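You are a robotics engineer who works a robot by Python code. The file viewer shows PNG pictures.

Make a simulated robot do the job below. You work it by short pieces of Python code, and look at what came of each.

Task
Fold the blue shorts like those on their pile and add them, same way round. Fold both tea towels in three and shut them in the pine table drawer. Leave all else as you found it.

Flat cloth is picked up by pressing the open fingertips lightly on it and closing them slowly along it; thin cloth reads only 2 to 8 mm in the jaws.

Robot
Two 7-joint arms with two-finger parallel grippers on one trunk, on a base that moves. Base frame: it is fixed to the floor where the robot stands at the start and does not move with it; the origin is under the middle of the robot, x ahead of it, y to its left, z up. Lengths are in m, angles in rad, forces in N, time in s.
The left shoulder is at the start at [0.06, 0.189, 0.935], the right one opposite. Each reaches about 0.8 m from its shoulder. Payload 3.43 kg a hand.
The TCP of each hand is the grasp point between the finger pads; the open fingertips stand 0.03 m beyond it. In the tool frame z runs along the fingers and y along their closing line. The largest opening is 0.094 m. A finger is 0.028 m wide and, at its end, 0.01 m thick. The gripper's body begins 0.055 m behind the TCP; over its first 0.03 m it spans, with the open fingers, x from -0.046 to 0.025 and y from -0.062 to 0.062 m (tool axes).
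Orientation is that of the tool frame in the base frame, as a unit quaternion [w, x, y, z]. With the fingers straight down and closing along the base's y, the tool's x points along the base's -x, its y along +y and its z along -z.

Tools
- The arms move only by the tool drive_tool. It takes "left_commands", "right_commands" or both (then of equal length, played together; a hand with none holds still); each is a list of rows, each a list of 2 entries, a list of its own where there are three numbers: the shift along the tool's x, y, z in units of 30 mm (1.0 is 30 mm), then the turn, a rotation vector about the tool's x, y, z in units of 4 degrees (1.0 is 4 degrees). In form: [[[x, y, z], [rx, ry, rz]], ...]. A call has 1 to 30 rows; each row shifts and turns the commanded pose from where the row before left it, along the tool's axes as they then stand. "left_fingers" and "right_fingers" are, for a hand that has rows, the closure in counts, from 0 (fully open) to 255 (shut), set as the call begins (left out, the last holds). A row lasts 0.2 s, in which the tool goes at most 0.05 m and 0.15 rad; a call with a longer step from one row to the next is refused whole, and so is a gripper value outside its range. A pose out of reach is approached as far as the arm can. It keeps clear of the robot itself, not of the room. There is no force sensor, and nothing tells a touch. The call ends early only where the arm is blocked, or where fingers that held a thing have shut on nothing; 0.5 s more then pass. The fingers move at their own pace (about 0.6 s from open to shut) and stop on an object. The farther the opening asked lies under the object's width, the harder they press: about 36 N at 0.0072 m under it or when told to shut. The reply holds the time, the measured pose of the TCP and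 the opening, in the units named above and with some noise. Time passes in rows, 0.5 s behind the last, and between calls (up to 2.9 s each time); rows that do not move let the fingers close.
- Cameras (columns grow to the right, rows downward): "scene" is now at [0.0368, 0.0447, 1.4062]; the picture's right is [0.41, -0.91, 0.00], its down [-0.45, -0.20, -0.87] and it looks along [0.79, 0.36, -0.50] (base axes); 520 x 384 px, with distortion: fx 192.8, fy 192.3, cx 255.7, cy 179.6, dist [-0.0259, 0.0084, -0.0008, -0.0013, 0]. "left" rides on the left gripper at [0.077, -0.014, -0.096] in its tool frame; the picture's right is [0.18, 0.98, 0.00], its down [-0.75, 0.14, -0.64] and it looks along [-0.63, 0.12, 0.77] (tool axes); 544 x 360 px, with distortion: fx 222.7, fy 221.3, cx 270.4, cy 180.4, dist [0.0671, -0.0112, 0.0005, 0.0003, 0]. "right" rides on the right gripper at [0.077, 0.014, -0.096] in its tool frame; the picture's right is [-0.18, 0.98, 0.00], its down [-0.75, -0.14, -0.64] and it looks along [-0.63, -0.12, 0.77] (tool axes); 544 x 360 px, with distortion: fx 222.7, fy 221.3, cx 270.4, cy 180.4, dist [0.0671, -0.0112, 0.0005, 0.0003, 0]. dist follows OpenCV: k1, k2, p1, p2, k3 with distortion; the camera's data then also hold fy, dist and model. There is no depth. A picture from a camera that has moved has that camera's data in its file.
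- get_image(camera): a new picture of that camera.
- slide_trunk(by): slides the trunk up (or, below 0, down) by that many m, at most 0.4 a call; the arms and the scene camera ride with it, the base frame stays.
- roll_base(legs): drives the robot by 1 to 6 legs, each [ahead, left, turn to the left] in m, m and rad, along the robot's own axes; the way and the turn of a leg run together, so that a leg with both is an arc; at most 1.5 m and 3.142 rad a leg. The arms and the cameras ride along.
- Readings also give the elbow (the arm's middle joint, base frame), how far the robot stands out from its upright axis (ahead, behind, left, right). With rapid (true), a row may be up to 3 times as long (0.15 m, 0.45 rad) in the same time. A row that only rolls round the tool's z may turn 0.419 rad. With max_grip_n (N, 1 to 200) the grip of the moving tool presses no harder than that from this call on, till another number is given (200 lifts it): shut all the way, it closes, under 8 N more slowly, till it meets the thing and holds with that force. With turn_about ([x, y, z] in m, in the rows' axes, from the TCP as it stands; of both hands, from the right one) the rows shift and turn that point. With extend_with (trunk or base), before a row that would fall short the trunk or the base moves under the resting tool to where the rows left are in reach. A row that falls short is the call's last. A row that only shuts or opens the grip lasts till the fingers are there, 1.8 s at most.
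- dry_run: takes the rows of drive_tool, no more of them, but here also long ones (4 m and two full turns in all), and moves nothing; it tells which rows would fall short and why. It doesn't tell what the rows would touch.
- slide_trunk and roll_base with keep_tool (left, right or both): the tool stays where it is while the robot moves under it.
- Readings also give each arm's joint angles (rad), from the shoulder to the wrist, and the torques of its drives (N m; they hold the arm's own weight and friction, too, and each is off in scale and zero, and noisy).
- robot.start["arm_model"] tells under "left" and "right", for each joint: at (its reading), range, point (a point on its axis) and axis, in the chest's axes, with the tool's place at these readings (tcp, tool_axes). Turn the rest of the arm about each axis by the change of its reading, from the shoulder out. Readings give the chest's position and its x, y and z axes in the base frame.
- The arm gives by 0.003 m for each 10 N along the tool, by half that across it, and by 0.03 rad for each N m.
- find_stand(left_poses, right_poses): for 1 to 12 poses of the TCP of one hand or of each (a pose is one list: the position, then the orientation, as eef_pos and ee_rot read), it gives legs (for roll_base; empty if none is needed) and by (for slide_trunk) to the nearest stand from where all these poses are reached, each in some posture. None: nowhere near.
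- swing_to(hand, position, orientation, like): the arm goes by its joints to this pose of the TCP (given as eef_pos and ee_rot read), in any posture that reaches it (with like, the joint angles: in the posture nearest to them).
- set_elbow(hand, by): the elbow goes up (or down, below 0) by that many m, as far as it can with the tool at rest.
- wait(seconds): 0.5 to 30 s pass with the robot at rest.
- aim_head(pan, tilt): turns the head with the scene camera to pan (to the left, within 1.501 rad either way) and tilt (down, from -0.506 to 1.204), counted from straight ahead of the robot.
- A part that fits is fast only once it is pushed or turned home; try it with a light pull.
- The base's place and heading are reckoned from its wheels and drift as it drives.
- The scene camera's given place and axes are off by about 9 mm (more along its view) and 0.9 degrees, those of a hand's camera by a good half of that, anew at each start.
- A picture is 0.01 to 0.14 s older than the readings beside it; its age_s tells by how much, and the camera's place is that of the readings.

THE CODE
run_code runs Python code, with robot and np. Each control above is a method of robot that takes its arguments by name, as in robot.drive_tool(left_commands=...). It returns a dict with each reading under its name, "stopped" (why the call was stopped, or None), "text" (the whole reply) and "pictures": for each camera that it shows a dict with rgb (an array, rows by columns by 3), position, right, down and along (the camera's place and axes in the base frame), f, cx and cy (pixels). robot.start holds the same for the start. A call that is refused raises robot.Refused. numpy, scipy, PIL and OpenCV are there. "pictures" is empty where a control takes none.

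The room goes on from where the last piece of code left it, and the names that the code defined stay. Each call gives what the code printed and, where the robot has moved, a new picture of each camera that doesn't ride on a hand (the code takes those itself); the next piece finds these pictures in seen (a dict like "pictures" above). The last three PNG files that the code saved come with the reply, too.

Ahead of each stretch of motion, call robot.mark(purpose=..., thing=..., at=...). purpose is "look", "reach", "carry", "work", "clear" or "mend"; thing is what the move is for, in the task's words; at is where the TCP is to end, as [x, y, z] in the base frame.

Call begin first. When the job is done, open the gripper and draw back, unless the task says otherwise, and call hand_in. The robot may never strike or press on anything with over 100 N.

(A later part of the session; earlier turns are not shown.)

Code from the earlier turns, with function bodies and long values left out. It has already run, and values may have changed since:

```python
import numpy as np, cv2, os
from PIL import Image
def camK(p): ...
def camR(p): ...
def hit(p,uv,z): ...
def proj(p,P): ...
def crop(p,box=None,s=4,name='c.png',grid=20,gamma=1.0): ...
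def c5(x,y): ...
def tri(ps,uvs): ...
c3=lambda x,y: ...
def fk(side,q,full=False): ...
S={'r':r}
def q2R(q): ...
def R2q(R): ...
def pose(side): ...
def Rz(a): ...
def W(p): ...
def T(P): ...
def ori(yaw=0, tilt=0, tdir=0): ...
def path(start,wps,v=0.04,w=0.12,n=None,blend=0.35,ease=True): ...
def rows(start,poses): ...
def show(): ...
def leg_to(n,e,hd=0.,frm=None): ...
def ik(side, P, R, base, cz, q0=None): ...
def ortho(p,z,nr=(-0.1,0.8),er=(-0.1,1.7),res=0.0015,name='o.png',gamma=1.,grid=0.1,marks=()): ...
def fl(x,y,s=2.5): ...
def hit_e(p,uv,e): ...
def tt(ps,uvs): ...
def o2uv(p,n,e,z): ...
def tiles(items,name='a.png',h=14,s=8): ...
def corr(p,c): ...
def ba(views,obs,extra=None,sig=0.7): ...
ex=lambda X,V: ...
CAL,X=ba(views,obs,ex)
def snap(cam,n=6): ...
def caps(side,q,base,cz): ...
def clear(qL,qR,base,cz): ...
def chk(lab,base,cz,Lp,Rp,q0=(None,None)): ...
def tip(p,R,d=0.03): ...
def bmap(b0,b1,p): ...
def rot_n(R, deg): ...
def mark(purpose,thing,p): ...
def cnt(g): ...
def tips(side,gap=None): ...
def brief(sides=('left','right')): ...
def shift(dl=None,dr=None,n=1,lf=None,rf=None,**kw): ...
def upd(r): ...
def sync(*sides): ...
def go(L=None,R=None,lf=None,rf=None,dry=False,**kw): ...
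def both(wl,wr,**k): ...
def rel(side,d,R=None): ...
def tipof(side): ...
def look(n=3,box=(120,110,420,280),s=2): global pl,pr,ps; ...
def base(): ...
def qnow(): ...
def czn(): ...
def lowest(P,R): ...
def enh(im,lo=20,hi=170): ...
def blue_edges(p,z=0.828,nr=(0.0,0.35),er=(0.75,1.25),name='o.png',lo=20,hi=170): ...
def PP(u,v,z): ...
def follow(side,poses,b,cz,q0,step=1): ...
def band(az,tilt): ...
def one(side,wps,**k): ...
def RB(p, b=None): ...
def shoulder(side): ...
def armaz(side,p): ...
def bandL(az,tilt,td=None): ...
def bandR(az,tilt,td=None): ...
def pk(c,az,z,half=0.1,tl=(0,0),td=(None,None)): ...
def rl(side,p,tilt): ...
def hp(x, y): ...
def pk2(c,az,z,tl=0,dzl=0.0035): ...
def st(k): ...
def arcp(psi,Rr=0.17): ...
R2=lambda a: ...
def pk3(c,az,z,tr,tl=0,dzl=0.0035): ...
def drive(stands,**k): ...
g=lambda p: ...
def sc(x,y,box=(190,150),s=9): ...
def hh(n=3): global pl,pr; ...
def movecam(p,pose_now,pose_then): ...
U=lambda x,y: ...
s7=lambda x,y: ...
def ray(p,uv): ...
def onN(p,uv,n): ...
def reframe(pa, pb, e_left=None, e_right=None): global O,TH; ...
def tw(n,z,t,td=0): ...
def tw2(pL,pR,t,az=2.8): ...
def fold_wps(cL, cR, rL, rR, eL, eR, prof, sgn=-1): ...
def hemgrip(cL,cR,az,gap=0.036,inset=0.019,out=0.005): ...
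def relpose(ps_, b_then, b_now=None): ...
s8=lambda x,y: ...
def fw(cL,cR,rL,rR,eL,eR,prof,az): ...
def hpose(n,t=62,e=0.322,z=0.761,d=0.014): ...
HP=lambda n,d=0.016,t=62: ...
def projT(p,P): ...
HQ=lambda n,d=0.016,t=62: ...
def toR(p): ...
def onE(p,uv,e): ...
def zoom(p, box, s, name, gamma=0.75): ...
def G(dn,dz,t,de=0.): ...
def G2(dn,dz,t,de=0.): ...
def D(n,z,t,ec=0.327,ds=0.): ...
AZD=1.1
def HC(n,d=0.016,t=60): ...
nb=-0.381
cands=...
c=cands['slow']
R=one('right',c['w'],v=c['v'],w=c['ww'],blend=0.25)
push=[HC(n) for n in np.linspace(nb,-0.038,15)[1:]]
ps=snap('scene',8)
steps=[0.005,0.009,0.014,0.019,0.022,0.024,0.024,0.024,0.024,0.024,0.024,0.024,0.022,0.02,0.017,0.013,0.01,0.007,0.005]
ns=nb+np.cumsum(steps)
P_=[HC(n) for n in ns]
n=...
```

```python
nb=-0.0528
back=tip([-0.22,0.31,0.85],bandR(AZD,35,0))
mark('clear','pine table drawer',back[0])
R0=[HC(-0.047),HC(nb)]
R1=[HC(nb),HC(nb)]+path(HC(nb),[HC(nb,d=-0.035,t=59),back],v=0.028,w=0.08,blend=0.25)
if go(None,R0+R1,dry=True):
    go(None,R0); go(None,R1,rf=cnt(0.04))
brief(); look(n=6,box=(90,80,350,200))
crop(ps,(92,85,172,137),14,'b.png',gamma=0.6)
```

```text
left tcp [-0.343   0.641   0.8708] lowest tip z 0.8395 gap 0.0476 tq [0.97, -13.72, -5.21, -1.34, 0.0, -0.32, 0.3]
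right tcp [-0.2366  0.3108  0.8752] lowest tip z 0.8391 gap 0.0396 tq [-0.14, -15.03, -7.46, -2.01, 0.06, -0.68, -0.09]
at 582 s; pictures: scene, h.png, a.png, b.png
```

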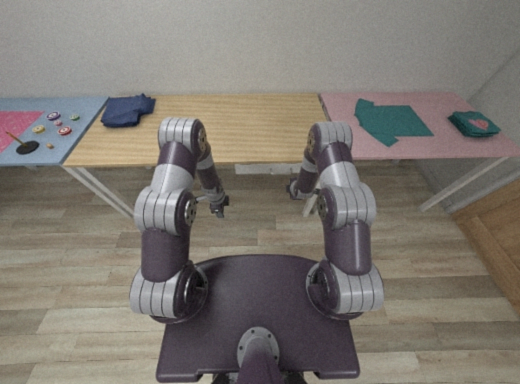

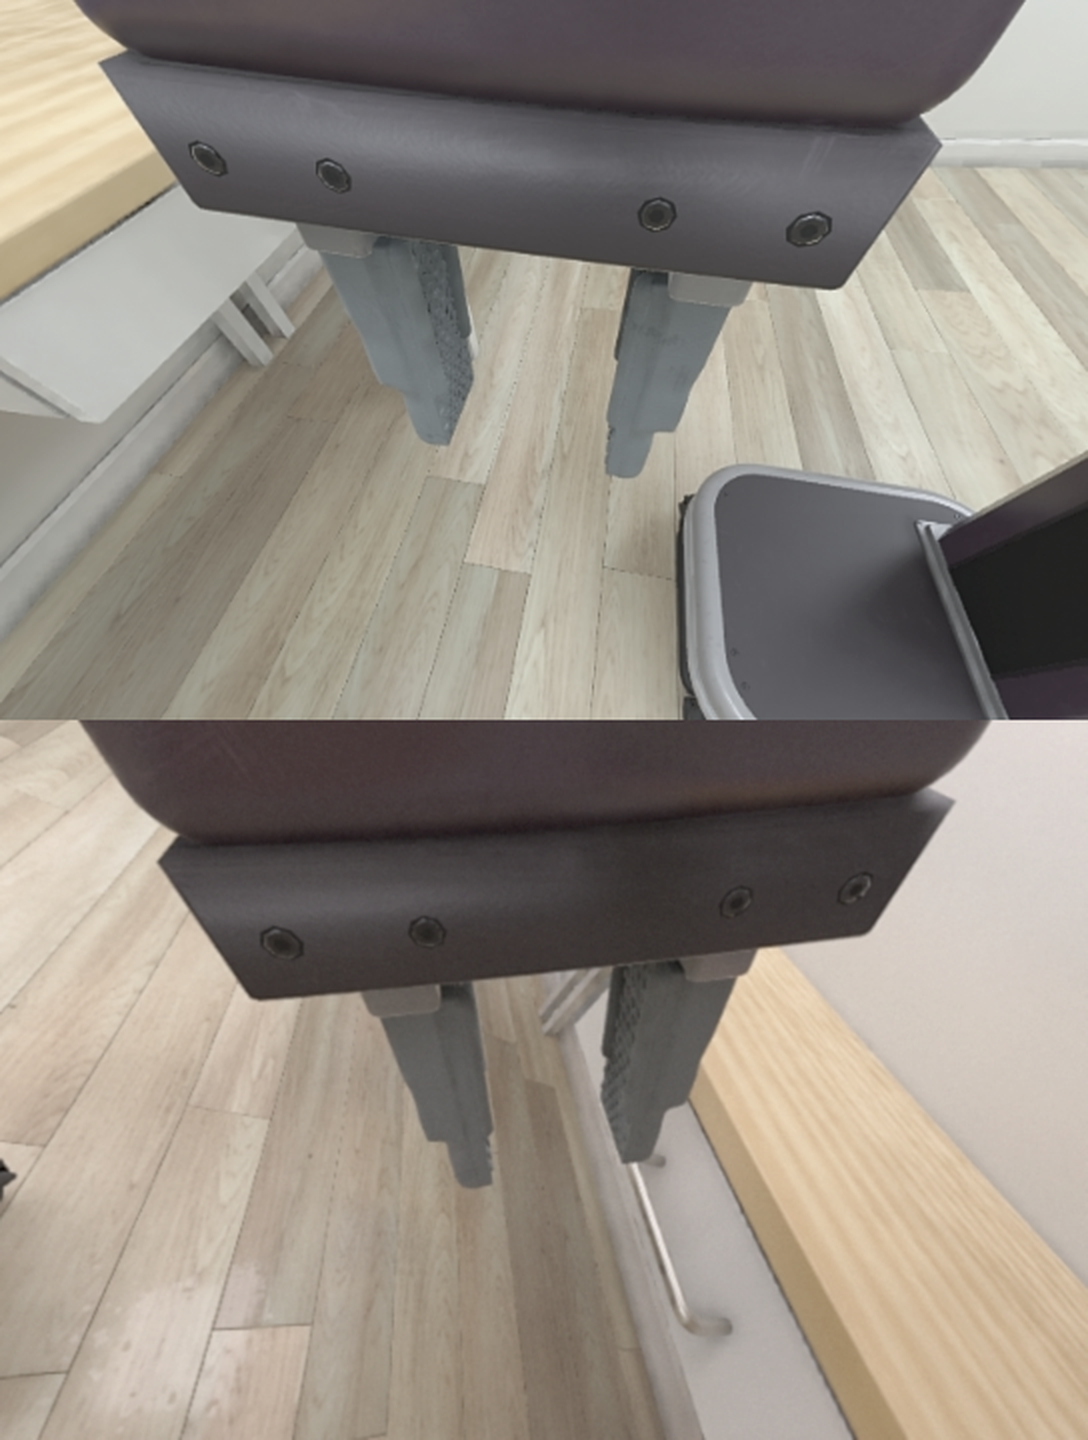

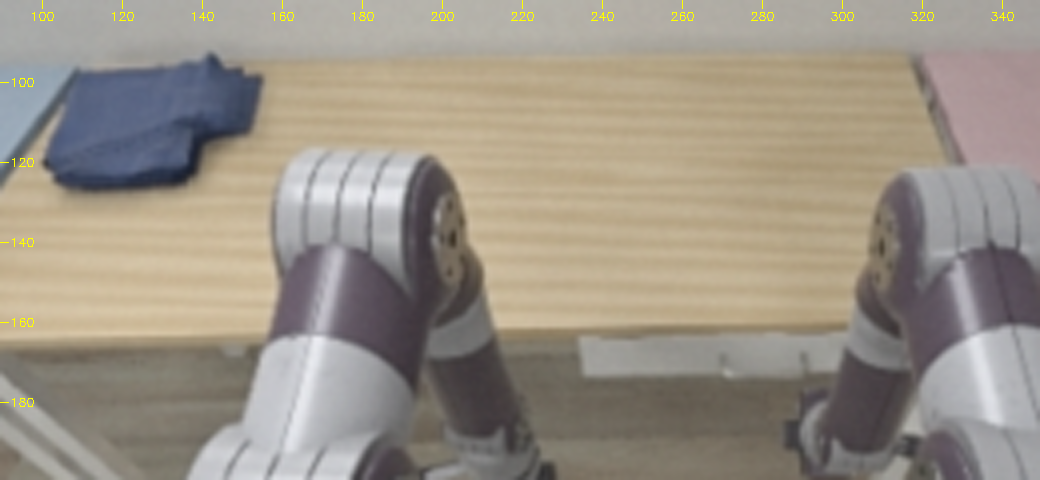

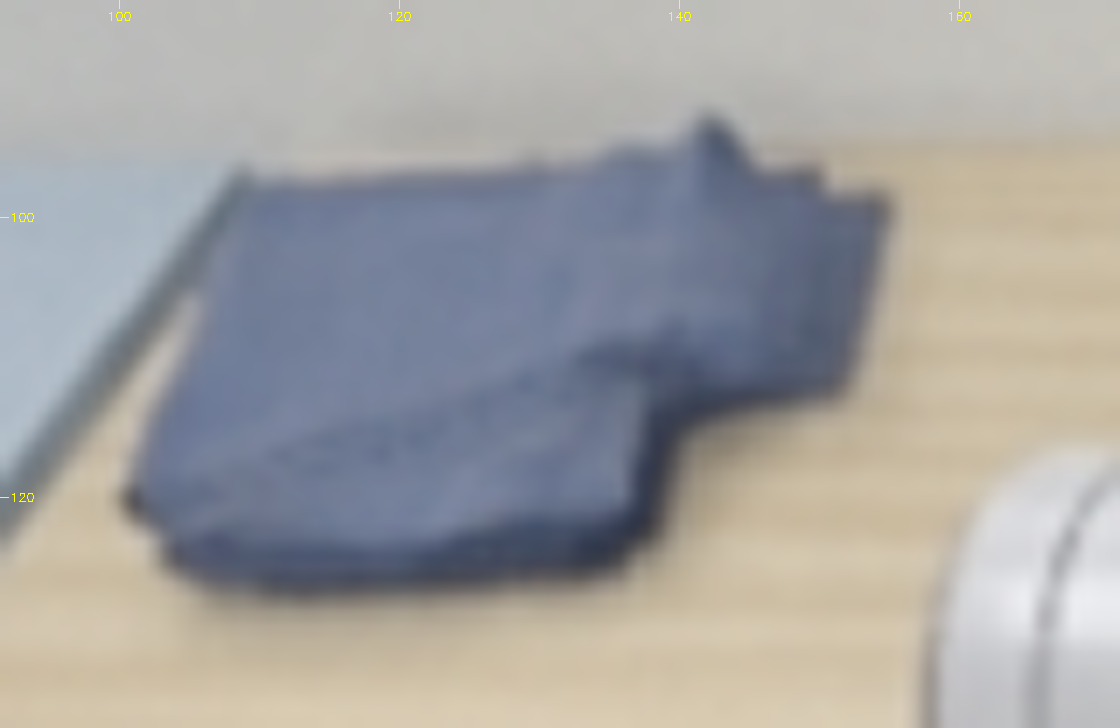

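```python
st0=robot.start['pictures']['scene']
try: st0c=corr(st0,CAL['scene'])
except Exception as e: print(e); st0c=st0
a=ortho(st0c,0.83,nr=(-0.15,0.8),er=(-1.4,2.9),res=0.003,name=None,grid=0)
b_=ortho(ps,0.83,nr=(-0.15,0.8),er=(-1.4,2.9),res=0.003,name=None,grid=0)
Image.fromarray(np.vstack([a,b_])).save('o.png')
a=ortho(st0c,0.845,nr=(0.1,0.8),er=(1.0,1.75),res=0.0012,name=None,grid=0,gamma=0.65)
b_=ortho(ps,0.855,nr=(0.1,0.8),er=(1.0,1.75),res=0.0012,name=None,grid=0,gamma=0.65)
Image.fromarray(np.hstack([a,b_])).save('a.png')
```

```text
at 582 s; pictures: o.png, a.png
```

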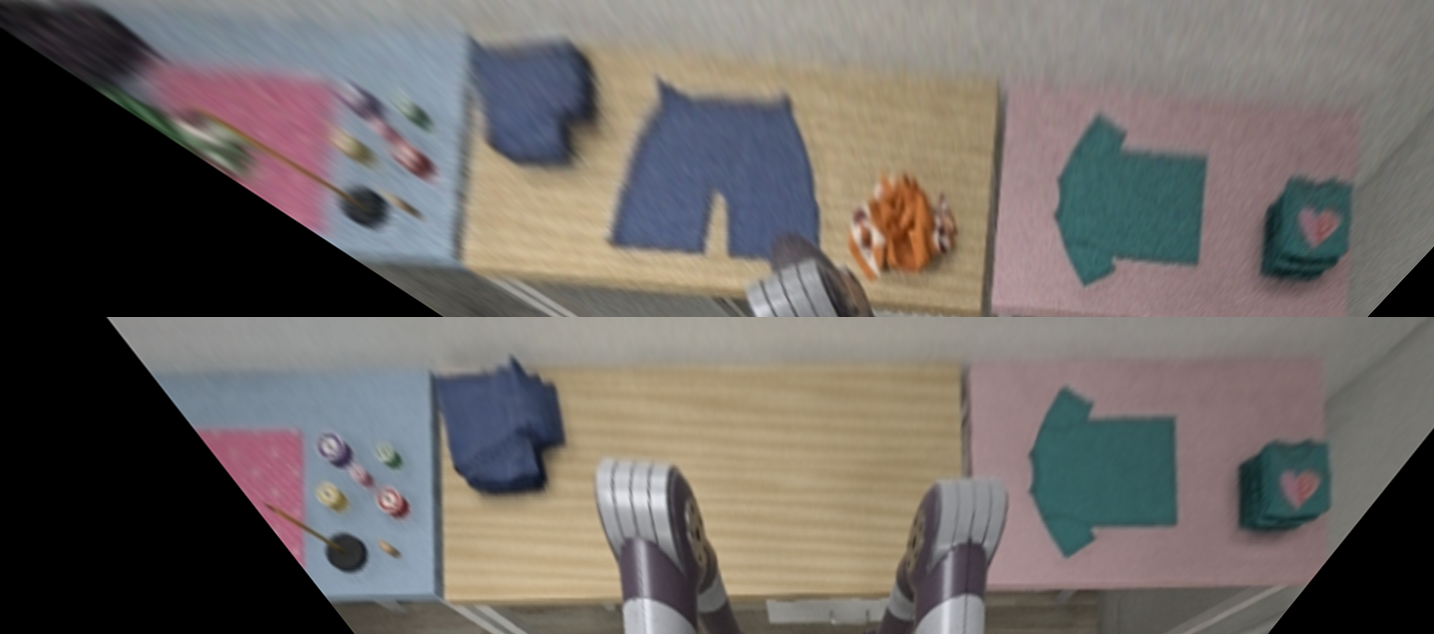

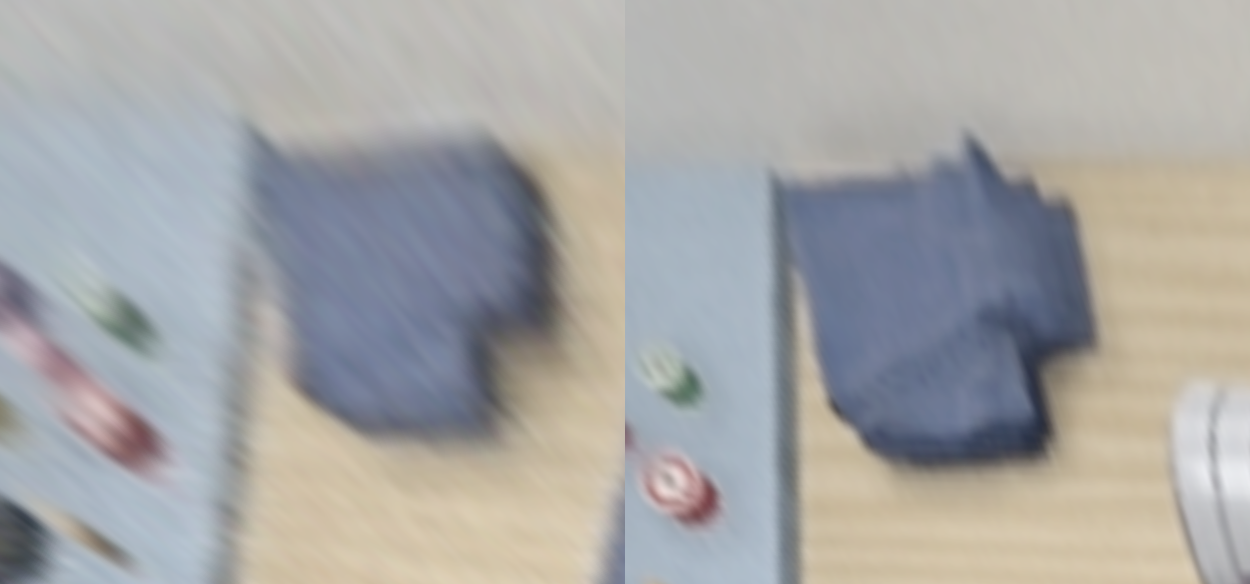

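Request:
hand_in()

```text
Handed in.
```

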